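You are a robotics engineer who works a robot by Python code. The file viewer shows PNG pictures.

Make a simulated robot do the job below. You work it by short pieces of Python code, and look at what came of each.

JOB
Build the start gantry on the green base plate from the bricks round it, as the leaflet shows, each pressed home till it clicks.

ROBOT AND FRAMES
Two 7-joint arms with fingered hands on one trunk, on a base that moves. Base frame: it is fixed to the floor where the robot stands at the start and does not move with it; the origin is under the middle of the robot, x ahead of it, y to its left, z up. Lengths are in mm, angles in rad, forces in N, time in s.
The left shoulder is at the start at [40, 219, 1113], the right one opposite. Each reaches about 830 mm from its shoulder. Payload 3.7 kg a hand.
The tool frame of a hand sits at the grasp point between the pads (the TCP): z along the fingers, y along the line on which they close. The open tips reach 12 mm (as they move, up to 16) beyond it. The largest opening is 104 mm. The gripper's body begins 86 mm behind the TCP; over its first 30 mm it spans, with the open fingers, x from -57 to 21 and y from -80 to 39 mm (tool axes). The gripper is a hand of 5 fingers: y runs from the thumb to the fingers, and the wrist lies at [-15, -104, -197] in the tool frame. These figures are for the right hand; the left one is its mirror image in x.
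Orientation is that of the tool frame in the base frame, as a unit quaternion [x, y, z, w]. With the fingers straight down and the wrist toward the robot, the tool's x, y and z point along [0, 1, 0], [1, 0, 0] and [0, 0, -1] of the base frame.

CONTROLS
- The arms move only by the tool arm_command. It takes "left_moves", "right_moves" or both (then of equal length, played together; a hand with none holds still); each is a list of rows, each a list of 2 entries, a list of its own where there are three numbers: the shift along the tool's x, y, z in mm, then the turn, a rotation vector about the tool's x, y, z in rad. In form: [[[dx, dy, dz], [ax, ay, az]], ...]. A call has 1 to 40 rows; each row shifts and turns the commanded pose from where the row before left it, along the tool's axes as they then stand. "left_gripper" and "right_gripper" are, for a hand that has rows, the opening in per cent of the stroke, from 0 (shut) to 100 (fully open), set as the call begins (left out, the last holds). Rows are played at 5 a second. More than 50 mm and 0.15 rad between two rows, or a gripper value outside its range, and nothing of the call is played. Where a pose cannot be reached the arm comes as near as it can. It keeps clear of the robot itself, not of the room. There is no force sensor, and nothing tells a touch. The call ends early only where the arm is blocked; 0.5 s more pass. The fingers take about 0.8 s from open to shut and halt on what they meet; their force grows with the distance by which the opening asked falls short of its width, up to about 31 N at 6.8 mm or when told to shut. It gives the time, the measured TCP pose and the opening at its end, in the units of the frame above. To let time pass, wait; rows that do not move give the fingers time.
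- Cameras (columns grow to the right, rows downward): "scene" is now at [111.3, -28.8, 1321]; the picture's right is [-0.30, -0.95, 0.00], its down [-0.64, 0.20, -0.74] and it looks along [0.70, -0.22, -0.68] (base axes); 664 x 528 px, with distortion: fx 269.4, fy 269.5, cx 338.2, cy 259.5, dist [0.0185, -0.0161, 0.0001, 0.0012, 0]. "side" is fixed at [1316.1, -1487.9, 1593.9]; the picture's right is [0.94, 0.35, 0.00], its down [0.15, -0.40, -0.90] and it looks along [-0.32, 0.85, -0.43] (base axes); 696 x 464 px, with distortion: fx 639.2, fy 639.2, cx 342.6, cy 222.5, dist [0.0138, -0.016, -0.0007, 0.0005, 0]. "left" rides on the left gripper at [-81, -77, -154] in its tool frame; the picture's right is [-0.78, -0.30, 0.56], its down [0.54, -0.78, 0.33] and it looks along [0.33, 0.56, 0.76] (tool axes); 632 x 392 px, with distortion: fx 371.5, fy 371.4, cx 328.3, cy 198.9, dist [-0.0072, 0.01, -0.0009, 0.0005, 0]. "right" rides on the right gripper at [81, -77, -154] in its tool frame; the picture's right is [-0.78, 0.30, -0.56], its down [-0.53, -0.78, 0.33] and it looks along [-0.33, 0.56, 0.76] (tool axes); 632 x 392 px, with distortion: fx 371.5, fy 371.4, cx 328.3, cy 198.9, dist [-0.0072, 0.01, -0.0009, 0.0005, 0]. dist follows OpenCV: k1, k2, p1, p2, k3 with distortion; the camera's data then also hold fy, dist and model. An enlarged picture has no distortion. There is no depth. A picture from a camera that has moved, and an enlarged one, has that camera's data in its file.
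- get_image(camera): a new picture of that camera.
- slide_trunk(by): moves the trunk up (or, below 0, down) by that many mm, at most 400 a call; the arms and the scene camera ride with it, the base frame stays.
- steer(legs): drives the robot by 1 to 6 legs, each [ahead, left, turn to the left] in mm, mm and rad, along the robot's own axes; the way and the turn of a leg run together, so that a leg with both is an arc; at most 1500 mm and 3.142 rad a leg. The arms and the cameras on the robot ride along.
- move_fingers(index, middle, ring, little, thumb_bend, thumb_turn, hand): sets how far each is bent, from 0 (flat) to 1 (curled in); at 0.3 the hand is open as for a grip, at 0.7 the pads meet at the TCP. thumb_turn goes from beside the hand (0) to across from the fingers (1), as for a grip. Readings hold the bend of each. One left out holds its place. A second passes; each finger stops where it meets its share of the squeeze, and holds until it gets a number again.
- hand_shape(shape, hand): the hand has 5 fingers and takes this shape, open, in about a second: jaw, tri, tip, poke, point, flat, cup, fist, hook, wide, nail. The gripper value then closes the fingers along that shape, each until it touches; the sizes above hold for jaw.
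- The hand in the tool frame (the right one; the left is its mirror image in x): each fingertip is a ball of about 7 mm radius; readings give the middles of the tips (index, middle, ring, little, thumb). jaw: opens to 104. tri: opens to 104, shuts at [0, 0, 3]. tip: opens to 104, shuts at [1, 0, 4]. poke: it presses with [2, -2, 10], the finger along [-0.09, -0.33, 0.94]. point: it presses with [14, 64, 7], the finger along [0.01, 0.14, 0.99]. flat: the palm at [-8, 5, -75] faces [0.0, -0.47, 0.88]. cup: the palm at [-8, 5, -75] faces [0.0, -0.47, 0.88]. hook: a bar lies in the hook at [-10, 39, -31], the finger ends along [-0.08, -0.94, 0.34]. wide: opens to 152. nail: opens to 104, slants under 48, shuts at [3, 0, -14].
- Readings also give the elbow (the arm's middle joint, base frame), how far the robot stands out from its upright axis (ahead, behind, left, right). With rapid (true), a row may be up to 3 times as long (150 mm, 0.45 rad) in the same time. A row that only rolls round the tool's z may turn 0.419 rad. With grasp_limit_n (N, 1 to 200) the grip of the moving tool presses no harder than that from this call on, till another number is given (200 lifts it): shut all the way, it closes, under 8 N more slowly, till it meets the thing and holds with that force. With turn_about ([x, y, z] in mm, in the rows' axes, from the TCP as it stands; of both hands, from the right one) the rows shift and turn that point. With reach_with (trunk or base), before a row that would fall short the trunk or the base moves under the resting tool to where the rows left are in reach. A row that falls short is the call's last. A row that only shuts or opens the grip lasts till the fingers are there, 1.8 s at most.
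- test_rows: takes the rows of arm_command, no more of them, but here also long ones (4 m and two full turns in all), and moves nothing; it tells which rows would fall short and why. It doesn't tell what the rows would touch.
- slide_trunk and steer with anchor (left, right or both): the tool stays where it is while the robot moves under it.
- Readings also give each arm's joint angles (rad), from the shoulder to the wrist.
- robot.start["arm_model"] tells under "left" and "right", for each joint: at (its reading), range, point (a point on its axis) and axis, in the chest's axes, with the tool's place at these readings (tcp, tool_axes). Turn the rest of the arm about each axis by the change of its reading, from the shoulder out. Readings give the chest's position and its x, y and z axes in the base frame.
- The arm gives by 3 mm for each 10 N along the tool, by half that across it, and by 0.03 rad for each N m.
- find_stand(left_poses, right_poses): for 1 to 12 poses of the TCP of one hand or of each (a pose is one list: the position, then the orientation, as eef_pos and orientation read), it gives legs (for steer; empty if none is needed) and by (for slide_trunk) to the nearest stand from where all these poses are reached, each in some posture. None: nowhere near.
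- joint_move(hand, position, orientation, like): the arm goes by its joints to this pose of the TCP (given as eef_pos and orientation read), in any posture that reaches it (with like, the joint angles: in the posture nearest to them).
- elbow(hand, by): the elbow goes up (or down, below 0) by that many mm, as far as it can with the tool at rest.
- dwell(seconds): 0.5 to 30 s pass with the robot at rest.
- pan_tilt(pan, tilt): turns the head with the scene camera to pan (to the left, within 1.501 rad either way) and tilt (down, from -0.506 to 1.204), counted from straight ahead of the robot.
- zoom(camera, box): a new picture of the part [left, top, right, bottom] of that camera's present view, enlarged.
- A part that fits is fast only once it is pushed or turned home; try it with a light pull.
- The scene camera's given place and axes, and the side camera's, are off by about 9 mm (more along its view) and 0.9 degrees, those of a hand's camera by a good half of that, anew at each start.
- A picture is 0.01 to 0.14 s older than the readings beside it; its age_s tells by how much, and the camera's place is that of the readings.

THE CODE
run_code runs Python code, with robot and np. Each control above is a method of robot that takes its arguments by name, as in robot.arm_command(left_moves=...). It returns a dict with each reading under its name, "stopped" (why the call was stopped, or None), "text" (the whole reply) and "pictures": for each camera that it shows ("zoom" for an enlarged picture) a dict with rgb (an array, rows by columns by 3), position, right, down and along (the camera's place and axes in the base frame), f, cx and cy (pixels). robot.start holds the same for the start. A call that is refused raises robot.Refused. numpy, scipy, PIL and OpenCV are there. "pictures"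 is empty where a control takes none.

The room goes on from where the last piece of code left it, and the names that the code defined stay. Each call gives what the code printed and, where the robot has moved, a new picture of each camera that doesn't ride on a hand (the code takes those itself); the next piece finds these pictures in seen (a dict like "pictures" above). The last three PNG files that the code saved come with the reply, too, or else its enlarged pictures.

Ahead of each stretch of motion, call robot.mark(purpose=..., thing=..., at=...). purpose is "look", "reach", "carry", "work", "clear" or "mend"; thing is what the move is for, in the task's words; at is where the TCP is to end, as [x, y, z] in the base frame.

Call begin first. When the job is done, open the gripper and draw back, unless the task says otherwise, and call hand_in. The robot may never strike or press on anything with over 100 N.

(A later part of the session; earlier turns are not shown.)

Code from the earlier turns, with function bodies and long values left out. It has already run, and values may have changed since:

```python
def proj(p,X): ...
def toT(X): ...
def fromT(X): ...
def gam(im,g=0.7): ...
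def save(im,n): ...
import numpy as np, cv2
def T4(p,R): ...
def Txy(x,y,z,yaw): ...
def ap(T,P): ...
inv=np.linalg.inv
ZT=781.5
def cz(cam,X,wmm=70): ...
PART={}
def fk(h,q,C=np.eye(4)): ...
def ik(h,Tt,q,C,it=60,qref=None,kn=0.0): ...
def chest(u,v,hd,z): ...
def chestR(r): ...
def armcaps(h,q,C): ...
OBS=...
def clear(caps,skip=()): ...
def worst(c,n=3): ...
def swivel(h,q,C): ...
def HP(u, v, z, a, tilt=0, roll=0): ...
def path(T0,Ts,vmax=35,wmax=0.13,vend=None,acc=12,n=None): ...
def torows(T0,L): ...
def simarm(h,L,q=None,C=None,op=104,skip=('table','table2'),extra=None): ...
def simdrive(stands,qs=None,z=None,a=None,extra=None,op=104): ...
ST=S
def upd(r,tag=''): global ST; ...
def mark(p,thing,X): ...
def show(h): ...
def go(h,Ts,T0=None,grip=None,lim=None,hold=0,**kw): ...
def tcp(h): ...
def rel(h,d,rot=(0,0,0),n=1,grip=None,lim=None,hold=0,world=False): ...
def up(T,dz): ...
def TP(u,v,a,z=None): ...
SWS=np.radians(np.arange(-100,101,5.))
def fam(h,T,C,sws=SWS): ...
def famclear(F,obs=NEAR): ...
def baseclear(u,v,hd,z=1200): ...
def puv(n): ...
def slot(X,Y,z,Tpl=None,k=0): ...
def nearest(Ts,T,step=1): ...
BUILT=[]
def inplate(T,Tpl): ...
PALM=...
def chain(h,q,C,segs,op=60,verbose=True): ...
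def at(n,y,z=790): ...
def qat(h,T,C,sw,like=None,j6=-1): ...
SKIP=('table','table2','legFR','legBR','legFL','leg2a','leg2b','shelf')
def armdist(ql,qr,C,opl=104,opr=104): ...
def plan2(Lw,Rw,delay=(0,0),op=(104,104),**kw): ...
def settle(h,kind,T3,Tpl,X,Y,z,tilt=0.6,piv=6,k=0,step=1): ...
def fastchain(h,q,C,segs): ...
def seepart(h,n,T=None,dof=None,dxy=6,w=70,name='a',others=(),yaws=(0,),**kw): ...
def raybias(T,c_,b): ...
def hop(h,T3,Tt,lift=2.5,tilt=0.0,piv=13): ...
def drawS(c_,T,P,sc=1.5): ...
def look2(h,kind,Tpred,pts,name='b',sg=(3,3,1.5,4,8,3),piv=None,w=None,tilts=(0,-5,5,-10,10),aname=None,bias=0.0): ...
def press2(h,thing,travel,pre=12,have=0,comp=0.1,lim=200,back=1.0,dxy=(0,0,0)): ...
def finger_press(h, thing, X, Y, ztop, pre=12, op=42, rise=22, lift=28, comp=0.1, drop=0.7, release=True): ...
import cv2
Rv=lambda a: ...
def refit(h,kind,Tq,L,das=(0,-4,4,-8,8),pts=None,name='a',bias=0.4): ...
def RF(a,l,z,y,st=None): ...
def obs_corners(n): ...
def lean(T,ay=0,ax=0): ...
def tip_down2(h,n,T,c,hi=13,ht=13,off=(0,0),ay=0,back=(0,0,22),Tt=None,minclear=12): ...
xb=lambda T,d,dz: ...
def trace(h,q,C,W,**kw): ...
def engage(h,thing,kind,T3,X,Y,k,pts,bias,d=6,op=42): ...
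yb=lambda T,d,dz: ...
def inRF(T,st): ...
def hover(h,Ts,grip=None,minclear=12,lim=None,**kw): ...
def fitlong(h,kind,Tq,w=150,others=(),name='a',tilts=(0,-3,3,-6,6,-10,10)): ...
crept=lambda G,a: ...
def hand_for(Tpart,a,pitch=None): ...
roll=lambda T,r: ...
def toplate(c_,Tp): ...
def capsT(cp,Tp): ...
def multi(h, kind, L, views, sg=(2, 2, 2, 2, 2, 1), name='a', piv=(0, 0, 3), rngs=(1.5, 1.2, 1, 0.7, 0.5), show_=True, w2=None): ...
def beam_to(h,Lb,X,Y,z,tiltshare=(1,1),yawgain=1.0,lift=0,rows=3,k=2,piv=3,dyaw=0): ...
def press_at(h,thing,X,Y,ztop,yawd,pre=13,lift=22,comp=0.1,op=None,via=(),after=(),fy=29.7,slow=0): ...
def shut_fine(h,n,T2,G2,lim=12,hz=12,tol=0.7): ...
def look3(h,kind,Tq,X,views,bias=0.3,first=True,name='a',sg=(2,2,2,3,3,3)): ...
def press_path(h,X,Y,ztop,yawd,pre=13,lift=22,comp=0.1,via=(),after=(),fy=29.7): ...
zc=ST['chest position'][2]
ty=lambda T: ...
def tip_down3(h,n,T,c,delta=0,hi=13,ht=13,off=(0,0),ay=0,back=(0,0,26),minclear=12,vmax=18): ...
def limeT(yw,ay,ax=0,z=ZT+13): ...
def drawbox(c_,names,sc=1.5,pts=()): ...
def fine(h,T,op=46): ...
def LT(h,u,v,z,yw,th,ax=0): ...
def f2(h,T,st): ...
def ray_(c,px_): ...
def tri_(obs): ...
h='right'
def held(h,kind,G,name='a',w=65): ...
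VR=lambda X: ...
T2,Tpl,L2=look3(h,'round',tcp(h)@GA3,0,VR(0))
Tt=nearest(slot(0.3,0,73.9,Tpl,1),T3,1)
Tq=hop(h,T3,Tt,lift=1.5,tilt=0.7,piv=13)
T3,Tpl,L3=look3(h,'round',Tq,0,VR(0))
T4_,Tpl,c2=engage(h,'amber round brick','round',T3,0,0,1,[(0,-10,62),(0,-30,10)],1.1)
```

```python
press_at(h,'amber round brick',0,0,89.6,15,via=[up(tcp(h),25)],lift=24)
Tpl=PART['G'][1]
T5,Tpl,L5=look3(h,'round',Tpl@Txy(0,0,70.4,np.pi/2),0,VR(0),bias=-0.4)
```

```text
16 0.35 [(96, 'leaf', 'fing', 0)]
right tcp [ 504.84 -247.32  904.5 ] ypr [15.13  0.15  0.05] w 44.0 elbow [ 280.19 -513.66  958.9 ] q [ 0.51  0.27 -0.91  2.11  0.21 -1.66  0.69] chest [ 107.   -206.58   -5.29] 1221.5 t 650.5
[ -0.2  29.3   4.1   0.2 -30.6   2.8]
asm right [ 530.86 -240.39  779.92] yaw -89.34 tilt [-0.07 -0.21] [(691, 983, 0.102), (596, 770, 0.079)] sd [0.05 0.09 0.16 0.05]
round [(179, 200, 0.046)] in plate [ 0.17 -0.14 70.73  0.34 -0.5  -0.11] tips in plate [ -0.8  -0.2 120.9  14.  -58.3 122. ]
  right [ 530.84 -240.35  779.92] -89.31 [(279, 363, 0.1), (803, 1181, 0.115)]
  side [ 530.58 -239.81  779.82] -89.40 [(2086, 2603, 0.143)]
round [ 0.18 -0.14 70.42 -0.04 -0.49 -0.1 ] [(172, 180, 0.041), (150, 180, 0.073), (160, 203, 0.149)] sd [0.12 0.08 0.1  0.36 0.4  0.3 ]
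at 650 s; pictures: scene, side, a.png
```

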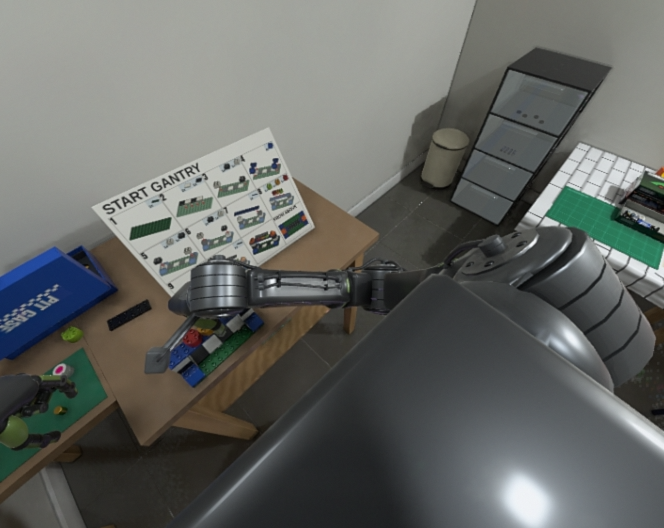

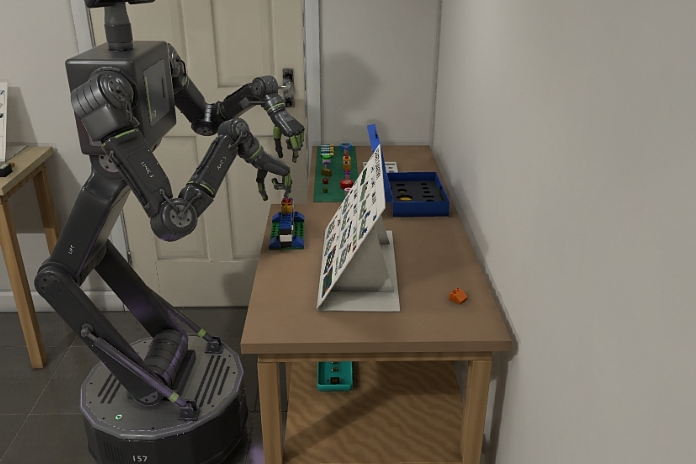

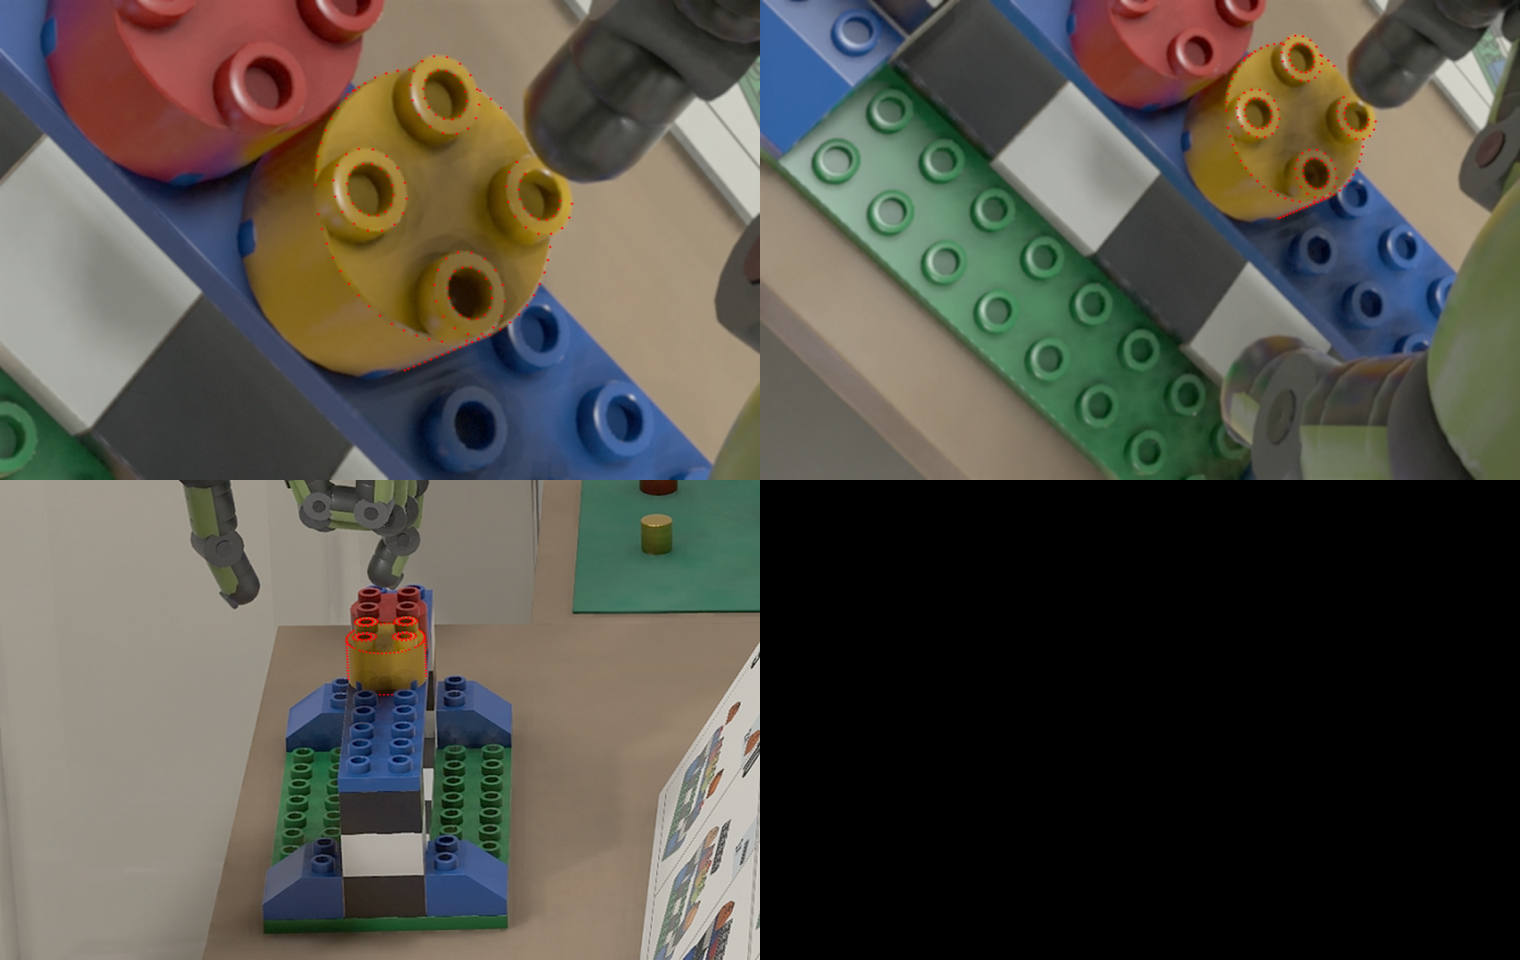

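```python
BUILT.append(('amber',Txy(0,0,70.4,np.pi/2)))
OBS0=dict(OBS)
del OBS['clutter']
def boxT(u0,u1,v0,v1,z1,z0=781): return (TP((u0+u1)/2,(v0+v1)/2,0,(z0+z1)/2),np.array([(u1-u0)/2,(v1-v0)/2,(z1-z0)/2]))
OBS['brass']=boxT(632,650,49,67,799);OBS['redS']=boxT(625,649,110,140,799);OBS['pot']=boxT(703,731,12,40,808);OBS['timer']=boxT(690,745,75,122,806);OBS['clutter']=boxT(610,770,150,530,850)
print(obs_corners('pot'))
u,v,a=puv('lime');YG=-95;TH=50
Tg=LT('left',u,v,ZT+13,YG,TH)
def hz(T,d,dz,ang=5): return T4(T[:3,3]+np.r_[fromT([-d*np.cos(np.radians(ang)),d*np.sin(np.radians(ang))]),dz],T[:3,:3])
C0=chestR(ST);ql=np.array(ST['left_joint angles']);qr=np.array(ST['right_joint angles'])
Tpre=hz(Tg,55,32,0)
q=chain('left',ql,C0,[('pre',[LT('left',660,-15,880,-80,35),Tpre]),('in',[hz(Tg,25,6,0),Tg]),('out',[hz(Tg,8,6,0),hz(Tg,60,35,-10)])],op=46)
for T_ in (Tpre,hz(Tg,25,6,0),Tg):
    qq=ik('left',T_,q,C0,50)[0];print(worst(clear(fine('left',T_)+armcaps('left',qq,C0),skip=SKIP),5))
for stS in [(180,-520,38),(170,-500,35),(195,-515,40)]:
    CS=chest(stS[0],stS[1],np.radians(stS[2]),zc);print(stS,baseclear(*stS,zc))
    pl=toT(ap(PART['G'][1],[32,0,0]));Tp=LT('left',pl[0],pl[1],ZT+74+13,-15,TH);Tc=inRF(hz(up(Tp,50),0,0),stS)
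    q2=chain('left',q,C0,[('carry',[LT('left',620,-130,900,-80,50),Tc])],op=32);print(toT(Tc[:3,3]),ty(Tc))
    q3=chain('left',q2,CS,[('place',[Tp]),('lift',[up(Tp,35)]),('press',[HP(pl[0]-28,pl[1]+8,ZT+110,-15)])],op=44)
    To=at('O1',90,795);Ttr=inRF(HP(925,-680,868,46),stS)
    q4=chain('right',qr,C0,[('travel',[HP(530,-420,900,12),HP(530,-660,878,5),Ttr])],op=46)
    q5=chain('right',q4,CS,[('O1',[up(To,35),To])],op=46)
    print(simdrive([stS],{'left':q2,'right':q4},op=46))
```

```text
[[703.  12. 781.]
 [703.  12. 808.]
 [703.  40. 781.]
 [703.  40. 808.]
 [731.  12. 781.]
 [731.  12. 808.]
 [731.  40. 781.]
 [731.  40. 808.]]
pre      13 [ 0.47  0.58 -0.42  1.26  1.46 -0.78 -2.07] err 0.1 mg 0.32 sw -44 [(10, 'pot', 'fing', 12), (50, 'lid', 'fing', 12)]
in       4 [ 0.68  0.41 -0.4   0.78  1.57 -0.82 -2.41] err 0.1 mg 0.59 sw -52 [(3, 'lid', 'fing', 3), (7, 'pot', 'fing', 0)]
out      4 [ 0.46  0.58 -0.44  1.3   1.44 -0.76 -2.02] err 0.1 mg 0.67 sw -43 [(11, 'lid', 'fing', 0), (12, 'pot', 'fing', 2)]
[(10, 'pot', 'th'), (53, 'timer', 'th'), (57, 'clutter', 'cam'), (57, 'lid', 'lit'), (65, 'brass', 'cam')]
[(8, 'pot', 'th'), (26, 'brass', 'cam'), (32, 'redS', 'cam'), (33, 'lid', 'lit'), (36, 'clutter', 'wr')]
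[(10, 'lid', 'lit'), (11, 'brass', 'cam'), (19, 'pot', 'th'), (20, 'redS', 'cam'), (31, 'clutter', 'wr')]
(180, -520, 38) 85
carry    11 [ 0.04 -0.18 -0.8   2.   -0.66 -1.26 -0.57] err 0.0 mg 0.23 sw -96 [(24, 'pot', 'fing', 0), (59, 'lid', 'fing', 0)]
[ 529.55 -268.94  918.96] -58.28605391292721
place    4 [-0.   -0.12 -0.79  1.89 -0.69 -1.12 -0.46] err 0.0 mg 0.24 sw -96 [(92, 'leaf', 'fing', 3), (149, 'supL', 'fing', 0)]
lift     3 [ 0.03 -0.16 -0.8   1.97 -0.66 -1.22 -0.54] err 0.0 mg 0.24 sw -96 [(96, 'leaf', 'fing', 0), (150, 'supL', 'fing', 2)]
press    10 [ 0.19 -0.3  -0.21  1.96  0.16 -1.72 -0.66] err 0.0 mg 0.1 sw -105 [(110, 'leaf', 'fing', 0), (151, 'supL', 'fing', 0)]
travel   18 [ 0.43  1.07 -0.26  1.03  1.43 -0.97 -0.62] err 0.1 mg 0.36 sw -23 [(80, 'leaf', 'fing', 11), (112, 'legFR', 'fing', 13)]
O1       6 [ 0.7   0.79 -0.38  0.64  1.3  -0.87 -0.77] err 0.0 mg 0.61 sw -36 [(19, 'leaf', 'cam', 0), (37, 'wall', 'fing', 3)]
([[-18.664484080352178, -329.0665549198727, 0.7554842007103235]], [(21, 'leaf', 'r_cam', 0.96), (61, 'wall', 'r_fing', 1.0), (76, 'table', 'r_fing', 1.0), (85, 'legFR', 'base', 1.0), (113, 'legBR', 'r_fing', 0.96)])
(170, -500, 35) 104
carry    11 [ 0.03 -0.2  -0.8   1.98 -0.72 -1.28 -0.53] err 0.0 mg 0.2 sw -98 [(24, 'pot', 'fing', 0), (59, 'lid', 'fing', 0)]
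[ 526.91 -268.44  918.96] -55.286058725513
place    4 [-0.01 -0.15 -0.8   1.88 -0.75 -1.15 -0.42] err 0.0 mg 0.21 sw -97 [(92, 'leaf', 'fing', 3), (149, 'supL', 'fing', 0)]
lift     3 [ 0.02 -0.18 -0.8   1.95 -0.73 -1.24 -0.5 ] err 0.0 mg 0.22 sw -98 [(96, 'leaf', 'fing', 0), (150, 'supL', 'fing', 2)]
press    10 [ 0.16 -0.33 -0.21  1.99  0.1  -1.7  -0.64] err 0.0 mg 0.07 sw -108 [(110, 'leaf', 'fing', 0), (151, 'supL', 'fing', 0)]
travel   18 [ 0.61  0.99 -0.31  0.87  1.4  -1.02 -0.74] err 0.1 mg 0.36 sw -30 [(80, 'leaf', 'fing', 11), (112, 'legFR', 'fing', 13)]
O1       6 [ 0.91  0.68 -0.39  0.32  1.31 -0.88 -1.01] err 0.0 mg 0.29 sw 0 [(0, 'leaf', 'fore', 5), (37, 'wall', 'fing', 3)]
([[-14.644317399873213, -306.0332251724809, 0.7031243231504936]], [(21, 'leaf', 'r_cam', 0.96), (61, 'wall', 'r_fing', 1.0), (76, 'table', 'r_fing', 1.0), (104, 'legFR', 'base', 1.0), (113, 'legBR', 'r_fing', 0.96)])
(195, -515, 40) 76
carry    12 [ 0.   -0.17 -0.83  2.03 -0.67 -1.26 -0.59] err 0.0 mg 0.23 sw -97 [(23, 'pot', 'fing', 0), (58, 'lid', 'fing', 0)]
[ 513.02 -276.52  918.99] -60.28605071514387
place    4 [-0.04 -0.12 -0.82  1.92 -0.7  -1.12 -0.48] err 0.0 mg 0.24 sw -97 [(92, 'leaf', 'fing', 3), (149, 'supL', 'fing', 0)]
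lift     3 [-0.01 -0.15 -0.83  2.   -0.67 -1.21 -0.55] err 0.0 mg 0.25 sw -97 [(96, 'leaf', 'fing', 0), (150, 'supL', 'fing', 2)]
press    10 [ 0.16 -0.31 -0.24  2.    0.15 -1.73 -0.67] err 0.0 mg 0.09 sw -106 [(110, 'leaf', 'fing', 0), (151, 'supL', 'fing', 0)]
travel   18 [ 0.2   1.17 -0.16  1.15  1.53 -0.89 -0.57] err 0.1 mg 0.36 sw -15 [(79, 'leaf', 'fing', 10), (112, 'legFR', 'fing', 13)]
O1       6 [ 0.53  0.89 -0.34  0.84  1.33 -0.84 -0.66] err 0.0 mg 0.8 sw -29 [(19, 'leaf', 'cam', 0), (37, 'wall', 'fing', 3)]
([[-8.2324239029634, -329.1326882104456, 0.7903907857502102]], [(21, 'leaf', 'r_cam', 0.96), (61, 'wall', 'r_fing', 1.0), (76, 'legFR', 'base', 1.0), (76, 'table', 'r_fing', 1.0), (113, 'legBR', 'r_fing', 0.96)])
at 650 s; pictures: none, as the robot has not moved
```

```python
stS=(190,-515,39);CS=chest(stS[0],stS[1],np.radians(stS[2]),zc)
print(swivel('left',ql,C0),PALM)
def palmcaps(h,T):
    s=1 if h=='right' else -1;return [('P%d'%i,ap(T,[s*p[0],p[1],p[2]]),ap(T,[s*p[0],p[1],p[2]+.01]),r) for i,(p,r) in enumerate(PALM)]
Tpre=hz(Tg,28,45,0);Tm=hz(Tg,12,20,0)
for T_ in (Tpre,Tm,Tg): print(worst(clear(fine('left',T_)+palmcaps('left',T_),skip=SKIP),4))
Tp=LT('left',pl[0],pl[1],ZT+74+13,-15,TH);Tc=inRF(up(Tp,50),stS)
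F=fam('left',Tp,CS);fc=famclear(F);b=int(np.argmax((F['Q'][:,len(SWS)//2,5]<0)*F['M'][:,len(SWS)//2]))
for i in range(0,len(SWS),2):
    if -100<np.degrees(SWS[i])<50: print(round(np.degrees(SWS[i])),F['Q'][b,i].round(2),F['M'][b,i].round(2),round(fc[i]))
for sw in (-35,-20,-5,10):
    q=qat('left',tcp('left'),C0,sw);print('start sw',sw,q.round(2),'elbow z',fk('left',q,C0)[1][3][2].round())
    print(fastchain('left',q,C0,[('pre',[LT('left',680,-15,890,-80,35),Tpre]),('in',[Tm,Tg]),('out',[Tm,hz(Tg,40,60,-10)]),('carry',[LT('left',620,-130,910,-80,50),Tc])]))
```

```text
-46.086027485134835 [(array([ 11.25, -44.02, -77.57]), 11.995961755448661), (array([ 18.43, -35.09, -93.79]), 12.827365045430254), (array([  21.45,   -1.53, -103.29]), 17.221925292475802), (array([  13.55,  -40.06, -118.58]), 15.796662509650218), (array([  11.26,  -57.51, -120.24]), 13.183680741136648), (array([  1.75, -46.29, -60.59]), 10.927014668329475), (array([ -7.13,   1.94, -33.6 ]), 5.291288081239979), (array([ -1.78,  14.95, -47.01]), 10.451927074054279)]
[(27, 'lid', 'lit'), (37, 'pot', 'th'), (61, 'timer', 'th'), (67, 'case', 'th')]
[(17, 'lid', 'lit'), (27, 'pot', 'th'), (50, 'case', 'th'), (50, 'timer', 'th')]
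[(10, 'lid', 'lit'), (17, 'pot', 'P0'), (37, 'timer', 'P5'), (38, 'case', 'th')]
-90 [ 0.04 -0.06 -0.88  1.92 -0.67 -1.19 -0.38] 0.35 186
-80 [ 0.15  0.03 -0.99  1.92 -0.62 -1.28 -0.26] 0.43 186
-70 [ 0.27  0.09 -1.1   1.92 -0.56 -1.36 -0.13] 0.5 186
-60 [ 0.4   0.15 -1.23  1.92 -0.49 -1.43  0.  ] 0.55 187
-50 [ 0.53  0.19 -1.36  1.92 -0.41 -1.5   0.14] 0.51 188
-40 [ 0.67  0.21 -1.49  1.92 -0.32 -1.55  0.27] 0.46 188
-30 [ 0.81  0.21 -1.63  1.92 -0.23 -1.59  0.42] 0.42 188
-20 [ 0.95  0.19 -1.76  1.92 -0.13 -1.62  0.56] 0.39 188
-10 [ 1.09  0.16 -1.9   1.92 -0.03 -1.63  0.71] 0.38 188
0 [ 1.21  0.1  -2.02  1.92  0.07 -1.62  0.86] 0.38 188
10 [ 1.33  0.04 -2.14  1.92  0.17 -1.61  1.  ] 0.4 188
20 [ 1.45 -0.04 -2.24  1.92  0.27 -1.57  1.15] 0.32 188
30 [ 1.55 -0.13 -2.34  1.92  0.36 -1.53  1.29] 0.22 188
40 [ 1.65 -0.23 -2.43  1.92  0.44 -1.47  1.42] 0.13 188
start sw -35 [ 0.23  0.89 -0.24  2.18  1.02 -1.33  0.  ] elbow z 1027.0
([('pre', 'J4', 0.34, 'j6', 0.75, 'sw', -41), ('in', 'J7', 0.59, 'j6', 0.76, 'sw', -48), ('out', 'J7', 0.65, 'j6', 0.74, 'sw', -38), ('carry', 'J2', 0.31, 'j6', 0.65, 'sw', -88)], array([ 0.11, -0.09, -0.9 ,  2.02, -0.62, -1.35, -0.47]))
start sw -20 [ 0.38  1.09 -0.5   2.18  1.09 -1.12  0.13] elbow z 1085.0
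([('pre', 'J4', 0.34, 'j6', 0.63, 'sw', -31), ('in', 'J7', 0.58, 'j6', 0.68, 'sw', -40), ('out', 'J7', 0.64, 'j6', 0.64, 'sw', -29), ('carry', 'J4', 0.36, 'j6', 0.52, 'sw', -79)], array([ 0.22, -0.01, -0.99,  2.02, -0.57, -1.42, -0.35]))
start sw -5 [ 0.78  1.26 -1.01  2.18  1.12 -0.9   0.26] elbow z 1148.0
([('pre', 'J4', 0.34, 'j6', 0.45, 'sw', -17), ('in', 'J7', 0.53, 'j6', 0.55, 'sw', -26), ('out', 'J7', 0.59, 'j6', 0.49, 'sw', -14), ('carry', 'J4', 0.36, 'j6', 0.3, 'sw', -64)], array([ 0.41,  0.09, -1.15,  2.02, -0.46, -1.54, -0.15]))
start sw 10 [ 1.56  1.29 -1.89  2.18  1.13 -0.69  0.4 ] elbow z 1214.0
([('pre', 'J3', 0.02, 'j6', 0.14, 'sw', 52), ('in', 'J3', 0.02, 'j6', 0.52, 'sw', 57), ('out', 'J3', 0.03, 'j6', 0.41, 'sw', 46), ('carry', 'J3', 0.14, 'j6', 0.19, 'sw', -58)], array([ 0.48,  0.12, -1.21,  2.02, -0.41, -1.58, -0.07]))
at 650 s; pictures: none, as the robot has not moved
```

```python
Ttr=inRF(HP(925,-728,862,48),stS);print(toT(Ttr[:3,3]),ty(Ttr))
Tpre=hz(Tg,34,50,0)
mv,Qs=plan2([LT('left',670,-15,895,-78,34),Tpre],[HP(530,-420,900,12),HP(525,-660,878,5),Ttr],op=(46,46),vmax=45,acc=7)
print(robot.test_rows(**mv)['text'][:200])
print(simdrive([stS],{'left':q2,'right':Qs['right'][-1]},op=46))
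chain('right',Qs['right'][-1],CS,[('O1',[up(To,35),To])],op=46)
```

```text
[ 483.9  -872.61  862.09] 3.713904466651151
left 20 {'q': array([ 0.54,  0.55, -0.41,  1.2 ,  1.45, -0.82, -2.07]), 'err': np.float64(0.1), 'margin': np.float64(0.33), 'sw': -46, 'worst': [(25, 'lid', 'fing', 15), (36, 'pot', 'fing', 14), (53, 'clutter', 'cam', 15)]}
right 20 {'q': array([ 0.24,  1.16, -0.14,  0.98,  1.63, -0.96, -0.81]), 'err': np.float64(0.1), 'margin': np.float64(0.36), 'sw': -17, 'worst': [(83, 'leaf', 'fing', 10), (111, 'legFR', 'fing', 13), (129, 'supR', 'fing', 9)]}
arms apart 126
every row is in reach
left fingertips at the last pose, as now bent (base frame): [[714.0, 253.0, 843.0], [673.0, 273.0, 883.0], [675.0, 278.0, 901.0], [677.0, 279.0, 913.0], [695.0, 309.0, 844.0]]
ri
([[-10.260153264132809, -327.3274426601729, 0.7729374932302668]], [(59, 'wall', 'r_fing', 1.0), (67, 'leaf', 'r_cam', 1.0), (70, 'table', 'r_fing', 1.0), (79, 'legFR', 'base', 1.0), (103, 'legBR', 'r_fing', 1.0)])
O1       7 [ 0.6   0.86 -0.38  0.77  1.33 -0.85 -0.7 ] err 0.0 mg 0.74 sw -31 [(29, 'leaf', 'cam', 2), (37, 'wall', 'fing', 4)]
at 650 s; pictures: scene, side
```

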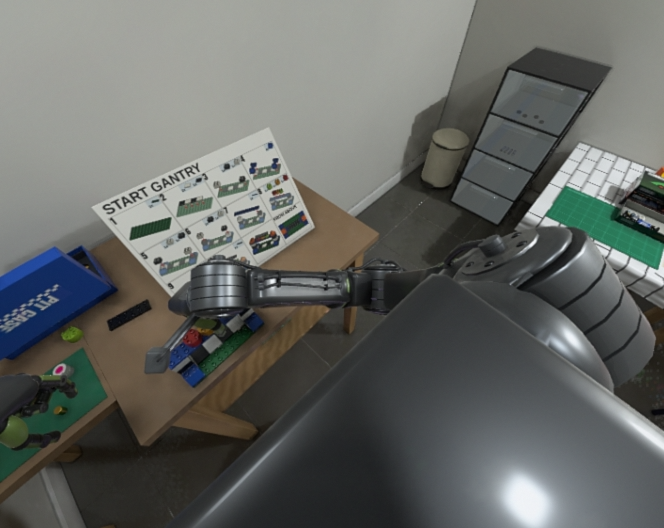

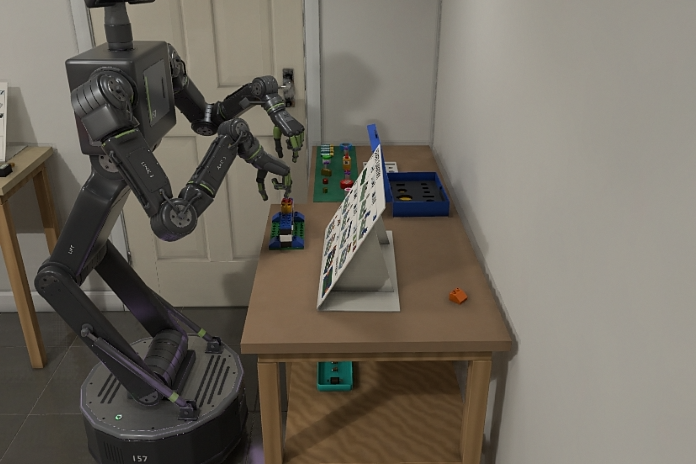

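```python
mark('reach','lime round brick',Tg[:3,3])
upd(robot.arm_command(**mv,left_gripper=46,right_gripper=46),'go');show('left');show('right');print(ST['stopped'])
h='left'
T,c,G=seepart(h,'lime',dxy=10,w=80,yaws=(0,-6,6))
save(gam(robot.get_image(camera='left')['pictures']['left']['rgb'],0.7),'b')
cs=cz('scene',ap(tcp(h),[0,0,-30]),240);save(gam(cs['rgb'],0.6),'c')
```

```text
left tcp [754.97 -15.74 846.9 ] ypr [-95.05  -0.09  50.06] w 47.0 elbow [332.17 156.5  995.5 ] q [ 0.53  0.57 -0.41  1.22  1.46 -0.82 -2.06] chest [ 107.63 -210.75   -5.28] 1221.5 t 655.4
right tcp [ 480.77 -873.04  861.4 ] ypr [ 3.48 -0.04  0.16] w 47.2 elbow [ 140.74 -726.13 1104.4 ] q [ 0.18  1.18 -0.1   1.02  1.64 -0.95 -0.79] chest [ 107.63 -210.75   -5.28] 1221.5 t 655.4
None
lime left [793.11 -14.88 780.63] yaw 11.31 [(192, 218, 0.061)] tips in part [-44.27 -23.27  63.63 -26.75  37.76  63.48]
at 655 s; pictures: scene, side, a.png, b.png, c.png
```

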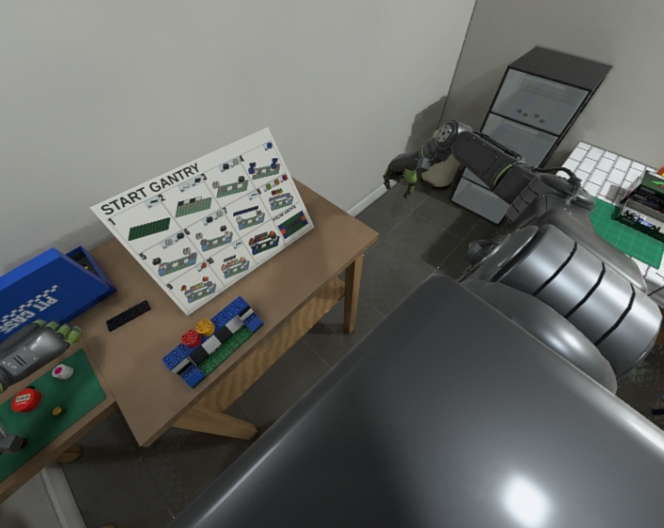

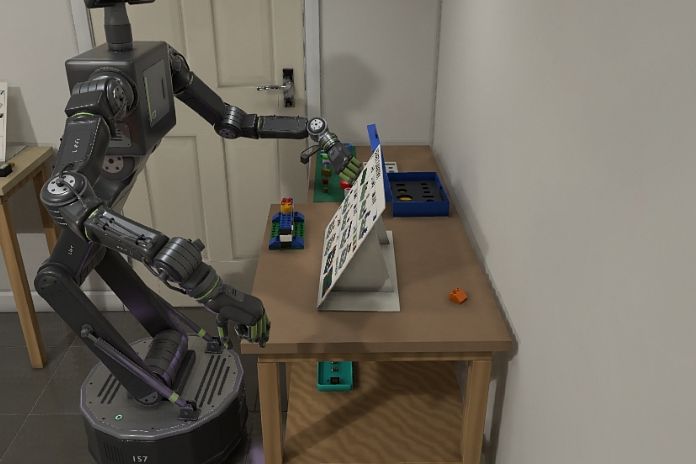

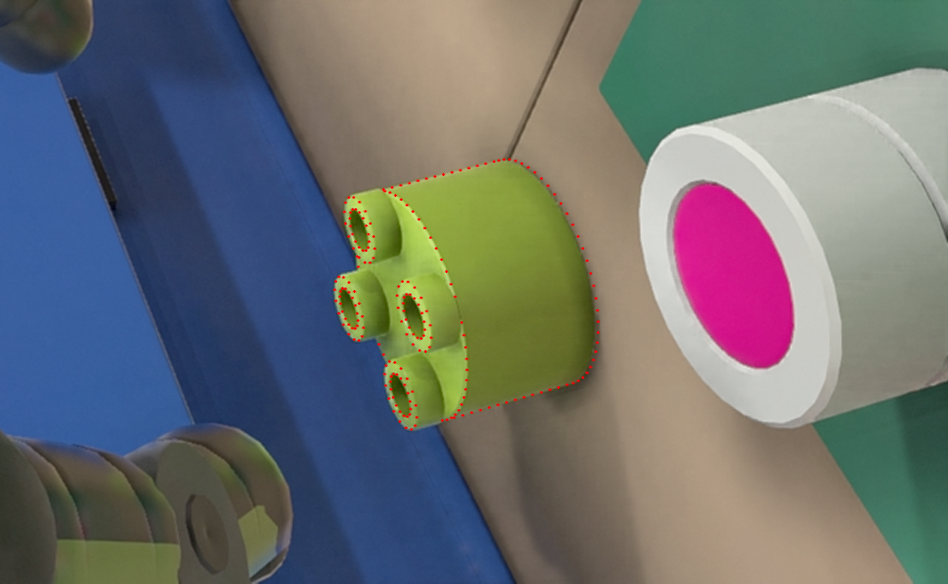

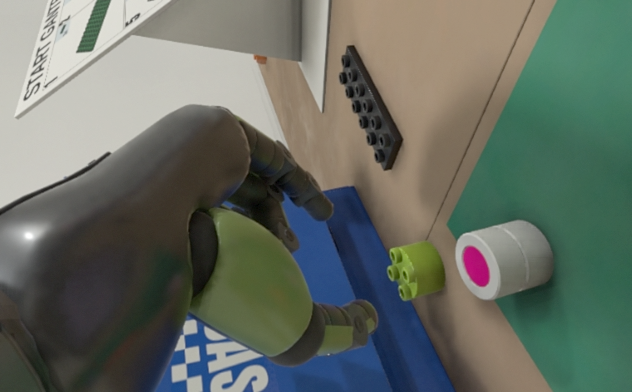

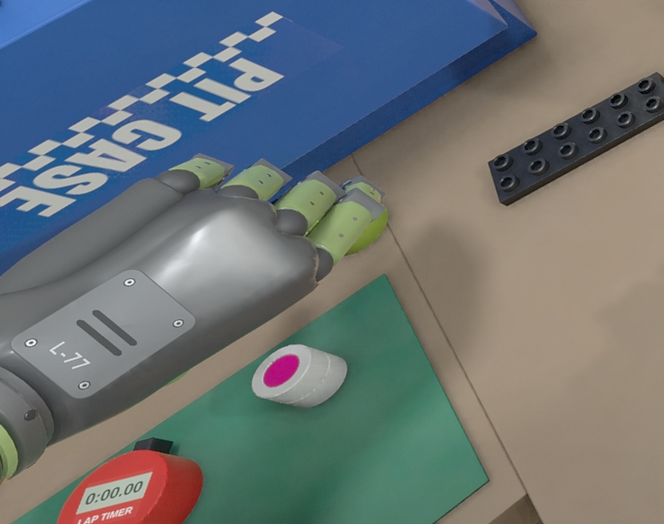

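```python
def drawcaps(c_,caps,sc=1.5,boxes=()):
    im=drawbox(c_,boxes,sc)
    for n,a,b,r in caps:
        for p in (a,b):
            U=proj(c_,np.array([p]));U=U[0] if isinstance(U,tuple) else U;d=(p-c_['position'])@c_['along']
            cv2.circle(im,tuple((U[0][:2]*sc).astype(int)),int(r*c_['f']/d*sc),(255,0,0),1)
    return im
cs=cz('scene',ap(tcp(h),[20,0,-40]),170);save(drawcaps(cs,fine(h,tcp(h))),'a')
cs2=cz('side',ap(tcp(h),[0,0,-90]),260);save(drawcaps(cs2,fine(h,tcp(h))+[x for x in armcaps(h,np.array(ST['left_joint angles']),chestR(ST)) if x[0]=='cam'],boxes=['lid']),'b')
```

```text
at 655 s; pictures: a.png, b.png
```

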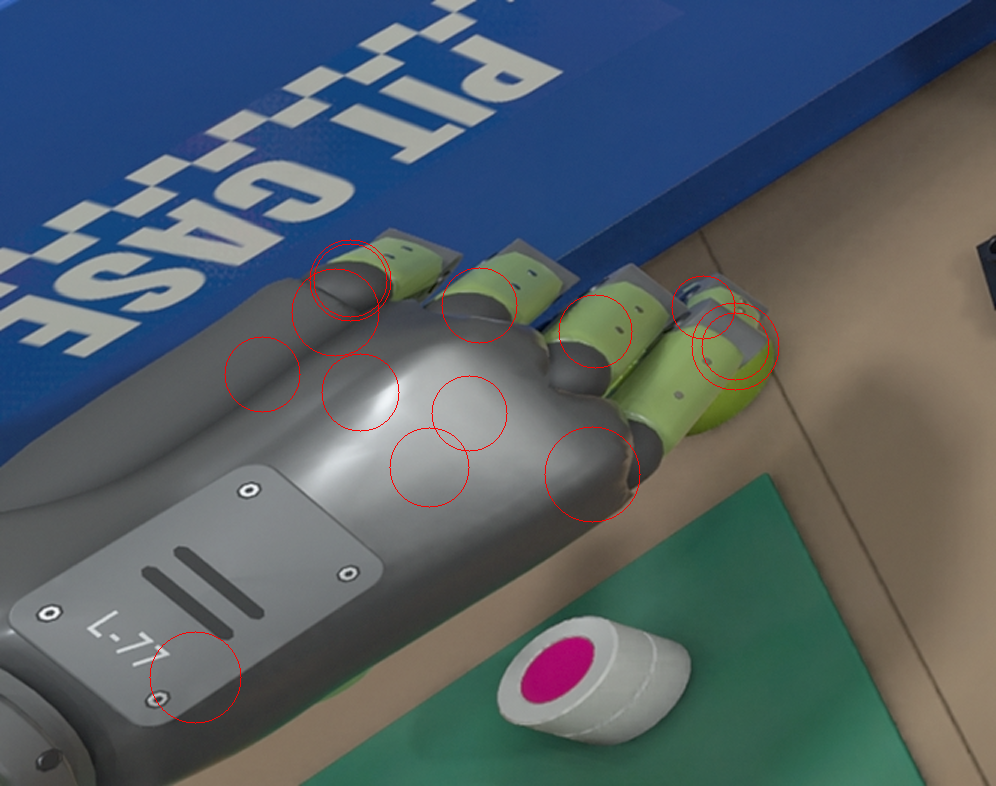

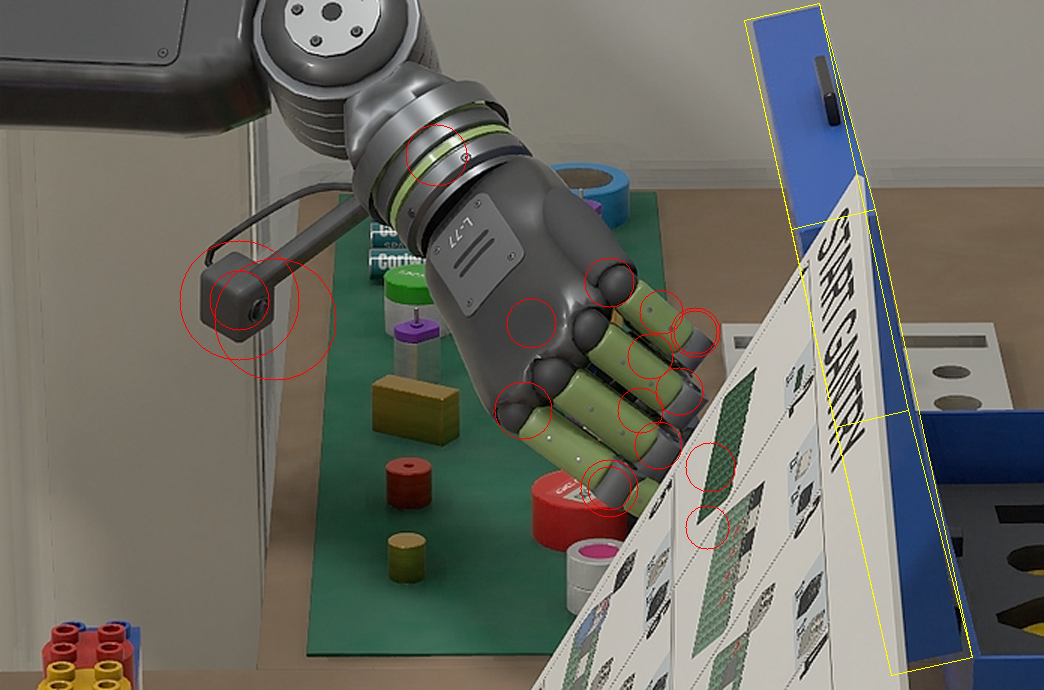

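```python
T2,c2,G2=tip_down3(h,'lime',T,c,delta=-16,ay=50,back=(-13,0,19),minclear=1,vmax=12,hi=12.5,ht=12.5)
cs=cz('scene',ap(tcp(h),[20,0,-40]),200);save(gam(cs['rgb'],0.6),'b')
save(gam(robot.get_image(camera='left')['pictures']['left']['rgb'],0.7),'c')
```

```text
7 {'q': array([ 0.67,  0.4 , -0.37,  0.77,  1.58, -0.84, -2.43]), 'err': np.float64(0.0), 'margin': np.float64(0.58), 'sw': -54, 'worst': [(3, 'lid', 'fing', 6), (10, 'brass', 'cam', 6), (17, 'pot', 'fing', 6)]} -94.69295884939542
[-40.2 -23.8  58.4 -23.3  37.4  59. ]
[-34.2 -24.6  50.6 -17.5  36.7  50.7]
[-27.8 -25.6  41.8 -11.2  35.7  41.5]
[-21.5 -26.9  32.8  -4.9  34.4  32.3]
[-15.5 -28.4  23.9   1.   32.9  23.4]
[-11.1 -29.7  17.1   5.5  31.6  16.6]
[ -8.3 -30.7  12.7   8.3  30.7  12.3]
left tcp [790.38 -15.19 794.2 ] ypr [-94.51  -0.84  49.98] w 47.0 elbow [ 373.25  106.78 1001.8 ] q [ 0.67  0.41 -0.37  0.79  1.57 -0.83 -2.41] chest [ 108.   -210.9    -5.28] 1221.5 t 657.4
lime left [793.2  -15.   781.29] yaw 11.58 [(162, 218, 0.098)] tips in part [ -8.89 -30.41  11.8    8.46  30.67  10.76]
at 657 s; pictures: scene, side, a.png, b.png, c.png
```

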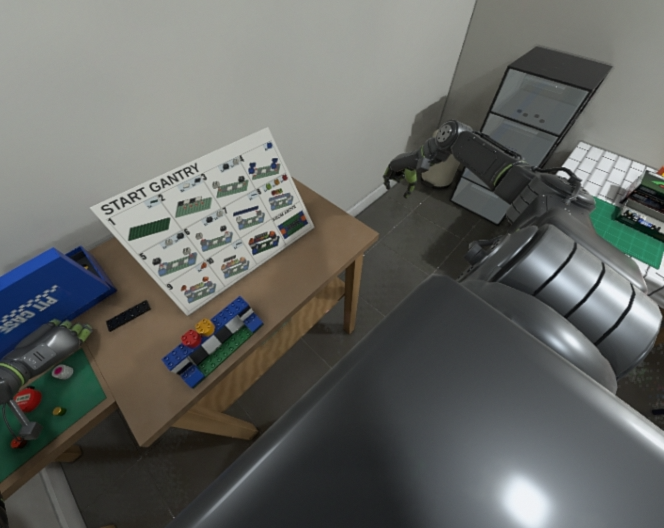

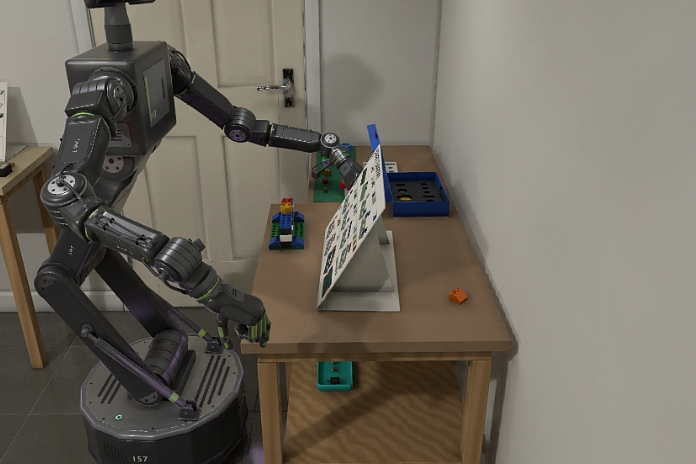

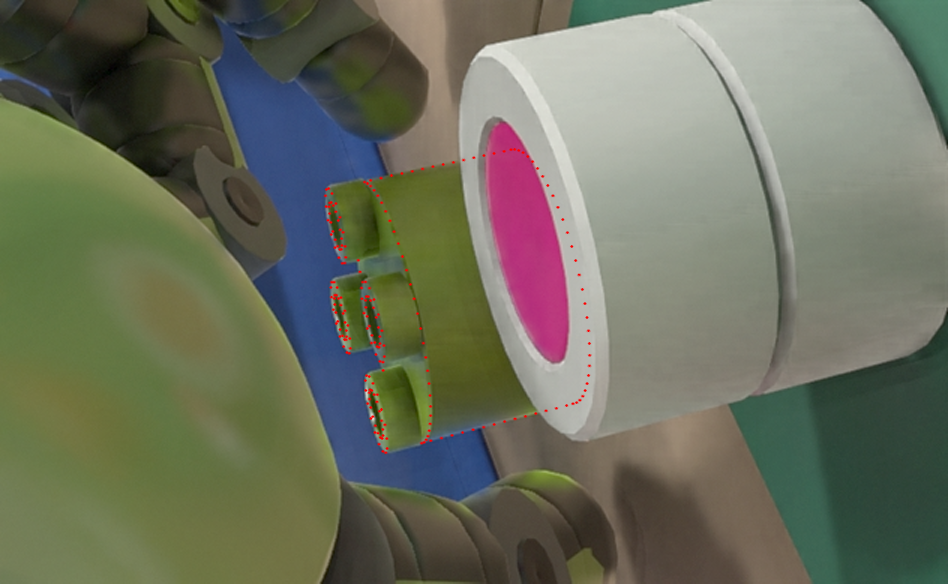

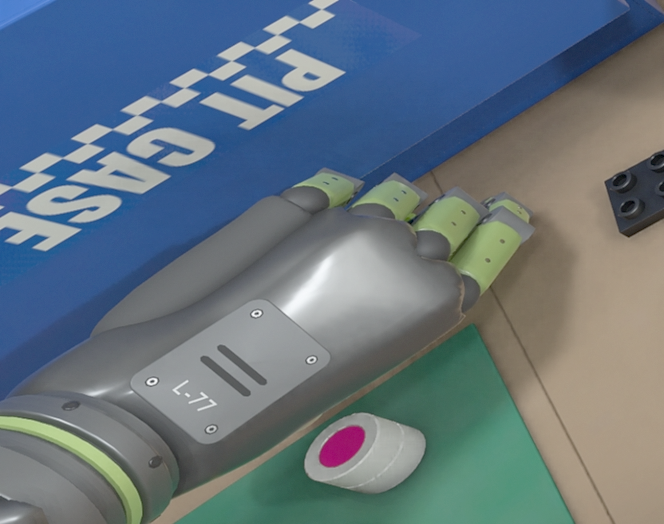

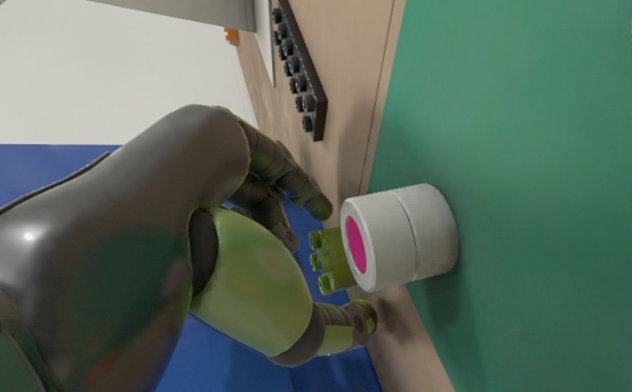

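```python
rel(h,[0,0,0],grip=0,lim=12,hold=0);PART['lime'][1]=T2
print(ST['left_gripper_width'],np.array(ST['left_fingertips'])[[0,4]].ravel())
T3,c3,G3=seepart(h,'lime',dxy=3,w=70,yaws=(0,-5,5));GL=G3
```

```text
25.0 [  0.1  18.4   3.5   0.7 -22.6   3.2]
lime left [790.3  -15.31 781.97] yaw -60.80 [(111, 194, 0.11)] tips in part [ 15.55  -7.43  11.38 -18.42  15.54  11.45]
at 659 s; pictures: scene, side, a.png
```

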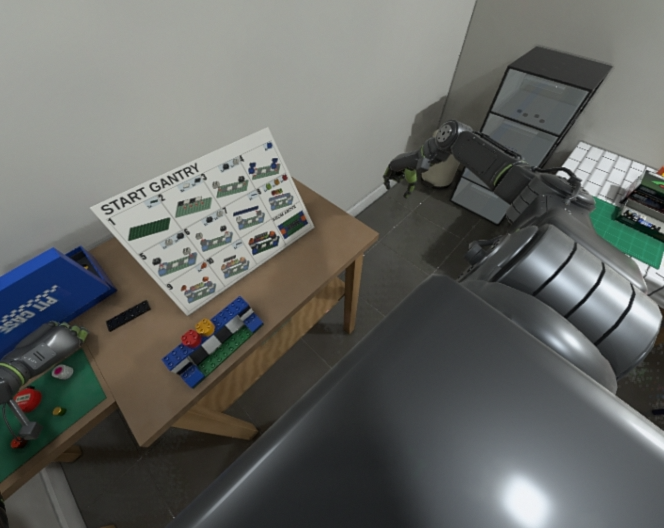

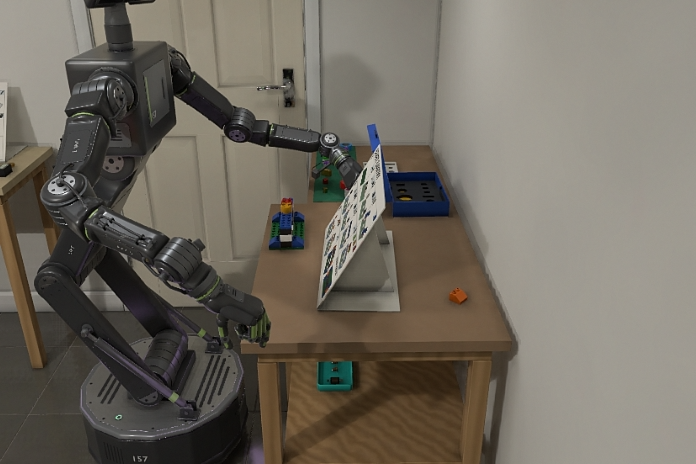

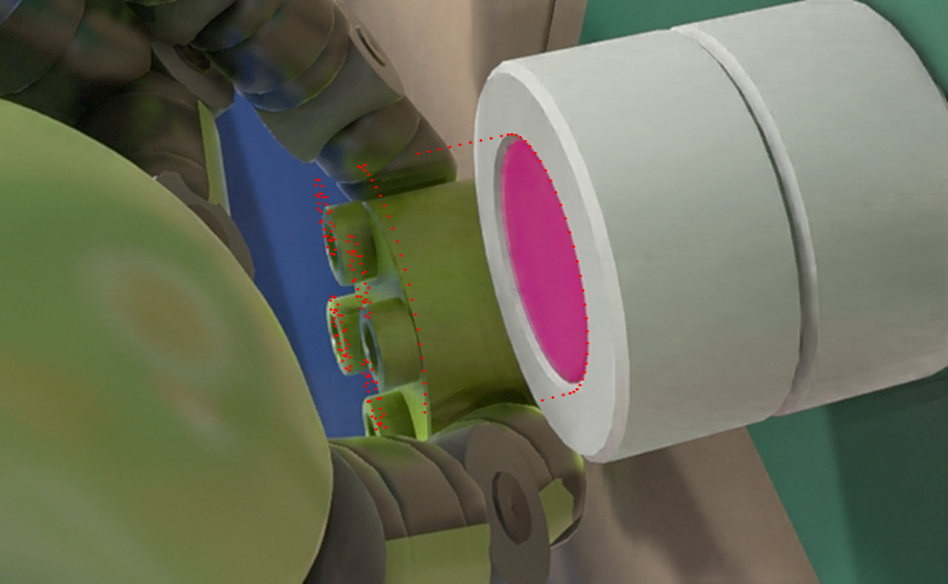

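```python
GL=T4([0,-1.8,0],np.eye(3))@G2
mark('carry','lime round brick',Tp[:3,3])
T0=tcp(h);Wp=[hz(T0,10,18,0),hz(T0,55,75,-20)]
L=path(T0,Wp,vmax=20,acc=5);print(len(L),simarm(h,L,op=32))
go(h,Wp,T0=T0,vmax=20,acc=5);show(h)
GL2=held(h,'round',GL)
Tq=tcp(h)@GL2;print(inplate(Tq,TP(0,0,11.3,0)),ap(inv(GL2),np.array(ST['left_fingertips'])[[0,4]]).ravel())
```

```text
8 {'q': array([ 0.5 ,  0.6 , -0.42,  1.38,  1.38, -0.81, -1.89]), 'err': np.float64(0.1), 'margin': np.float64(0.61), 'sw': -44, 'worst': [(5, 'lid', 'fing', 0), (15, 'brass', 'cam', 0), (18, 'pot', 'fing', 0)]}
left tcp [738.95 -34.37 870.4 ] ypr [-94.57  -0.67  49.86] w 24.7 elbow [323.1  163.81 995.3 ] q [ 0.49  0.6  -0.41  1.39  1.36 -0.81 -1.88] chest [ 107.53 -210.71   -5.28] 1221.4 t 661.4
[(157, 175, 0.074)] slip [ 1.48 -1.48  0.19 -0.34 -0.19 -0.97]
[ 722.78 -178.4   855.53   -0.17   -0.21   -0.56] [ -6.53 -18.67  11.27   4.42  20.85  11.56]
at 661 s; pictures: scene, side, a.png
```

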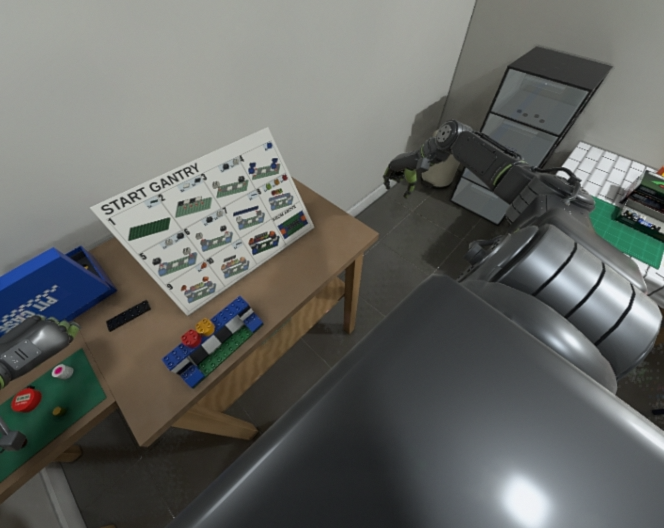

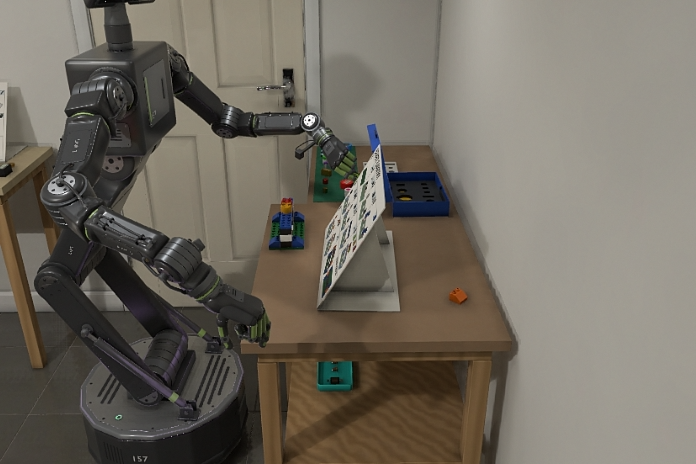

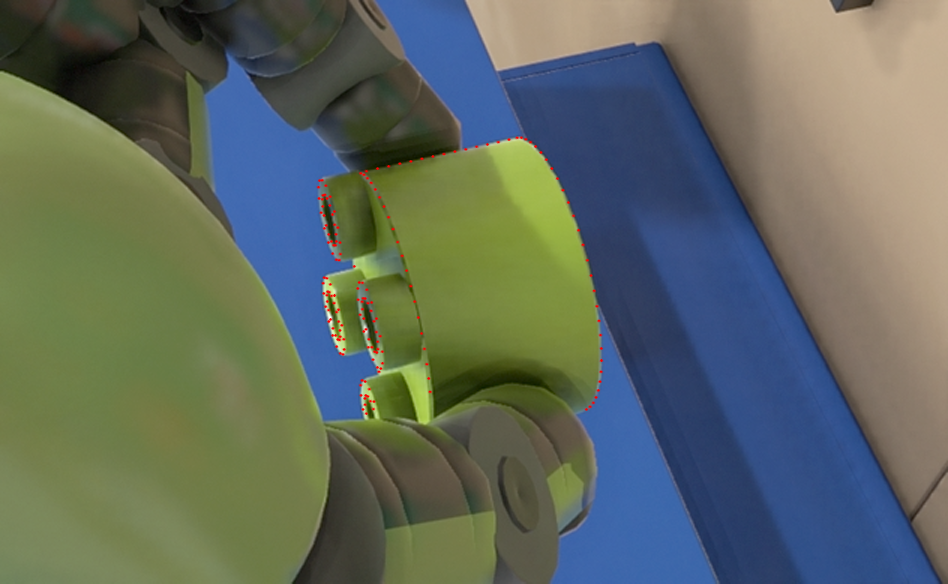

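```python
Tpl=PART['G'][1]
Tw=nearest(slot(32,0,74,Tpl,1),LT('left',530,-272,867,-15,50)@GL2,1);Tp=Tw@inv(GL2);print(toT(Tp[:3,3]),ty(Tp),toT(Tp[:3,2]))
Tc=inRF(up(Tp,48),stS);print(toT(Tc[:3,3]),ty(Tc))
Wp=[LT('left',625,-125,905,-80,50),Tc]
L=path(tcp(h),Wp,vmax=35,acc=6);sa=simarm(h,L,op=32);print(len(L),sa)
print(robot.test_rows(left_moves=torows(tcp(h),L))['text'][:200])
OBS['model']=(Tpl@Txy(0,0,47,0),np.array([96,48,47.]))
print(simdrive([stS],{'left':sa['q'],'right':np.array(ST['right_joint angles'])},op=46))
del OBS['model']
print(armdist(sa['q'],np.array(ST['right_joint angles']),chestR(ST),46,46))
```

```text
[ 531.78 -276.86  867.13] -14.57748731306716 [ 0.19  0.74 -0.65]
[ 518.01 -278.4   914.39] -58.85796143047902
15 {'q': array([-0.01, -0.19, -0.81,  2.01, -0.69, -1.23, -0.58]), 'err': np.float64(0.1), 'margin': np.float64(0.21), 'sw': -99, 'worst': [(40, 'lid', 'fing', 0), (57, 'pot', 'fing', 0), (90, 'leaf', 'fing', 7)]}
every row is in reach
left fingertips at the last pose, as now bent (base frame): [[601.0, -63.0, 915.0], [560.0, -85.0, 961.0], [561.0, -79.0, 979.0], [563.0, -75.0, 991.0], [569.0, -40.0, 915.0]]
([[-9.568803669873875, -323.11050452090205, 0.7728421898977111]], [(30, 'model', 'l_fing', 0.08), (64, 'wall', 'r_fing', 1.0), (66, 'leaf', 'r_cam', 1.0), (72, 'table', 'r_fing', 1.0), (79, 'legFR', 'base', 1.0)])
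190
at 661 s; pictures: scene, side
```

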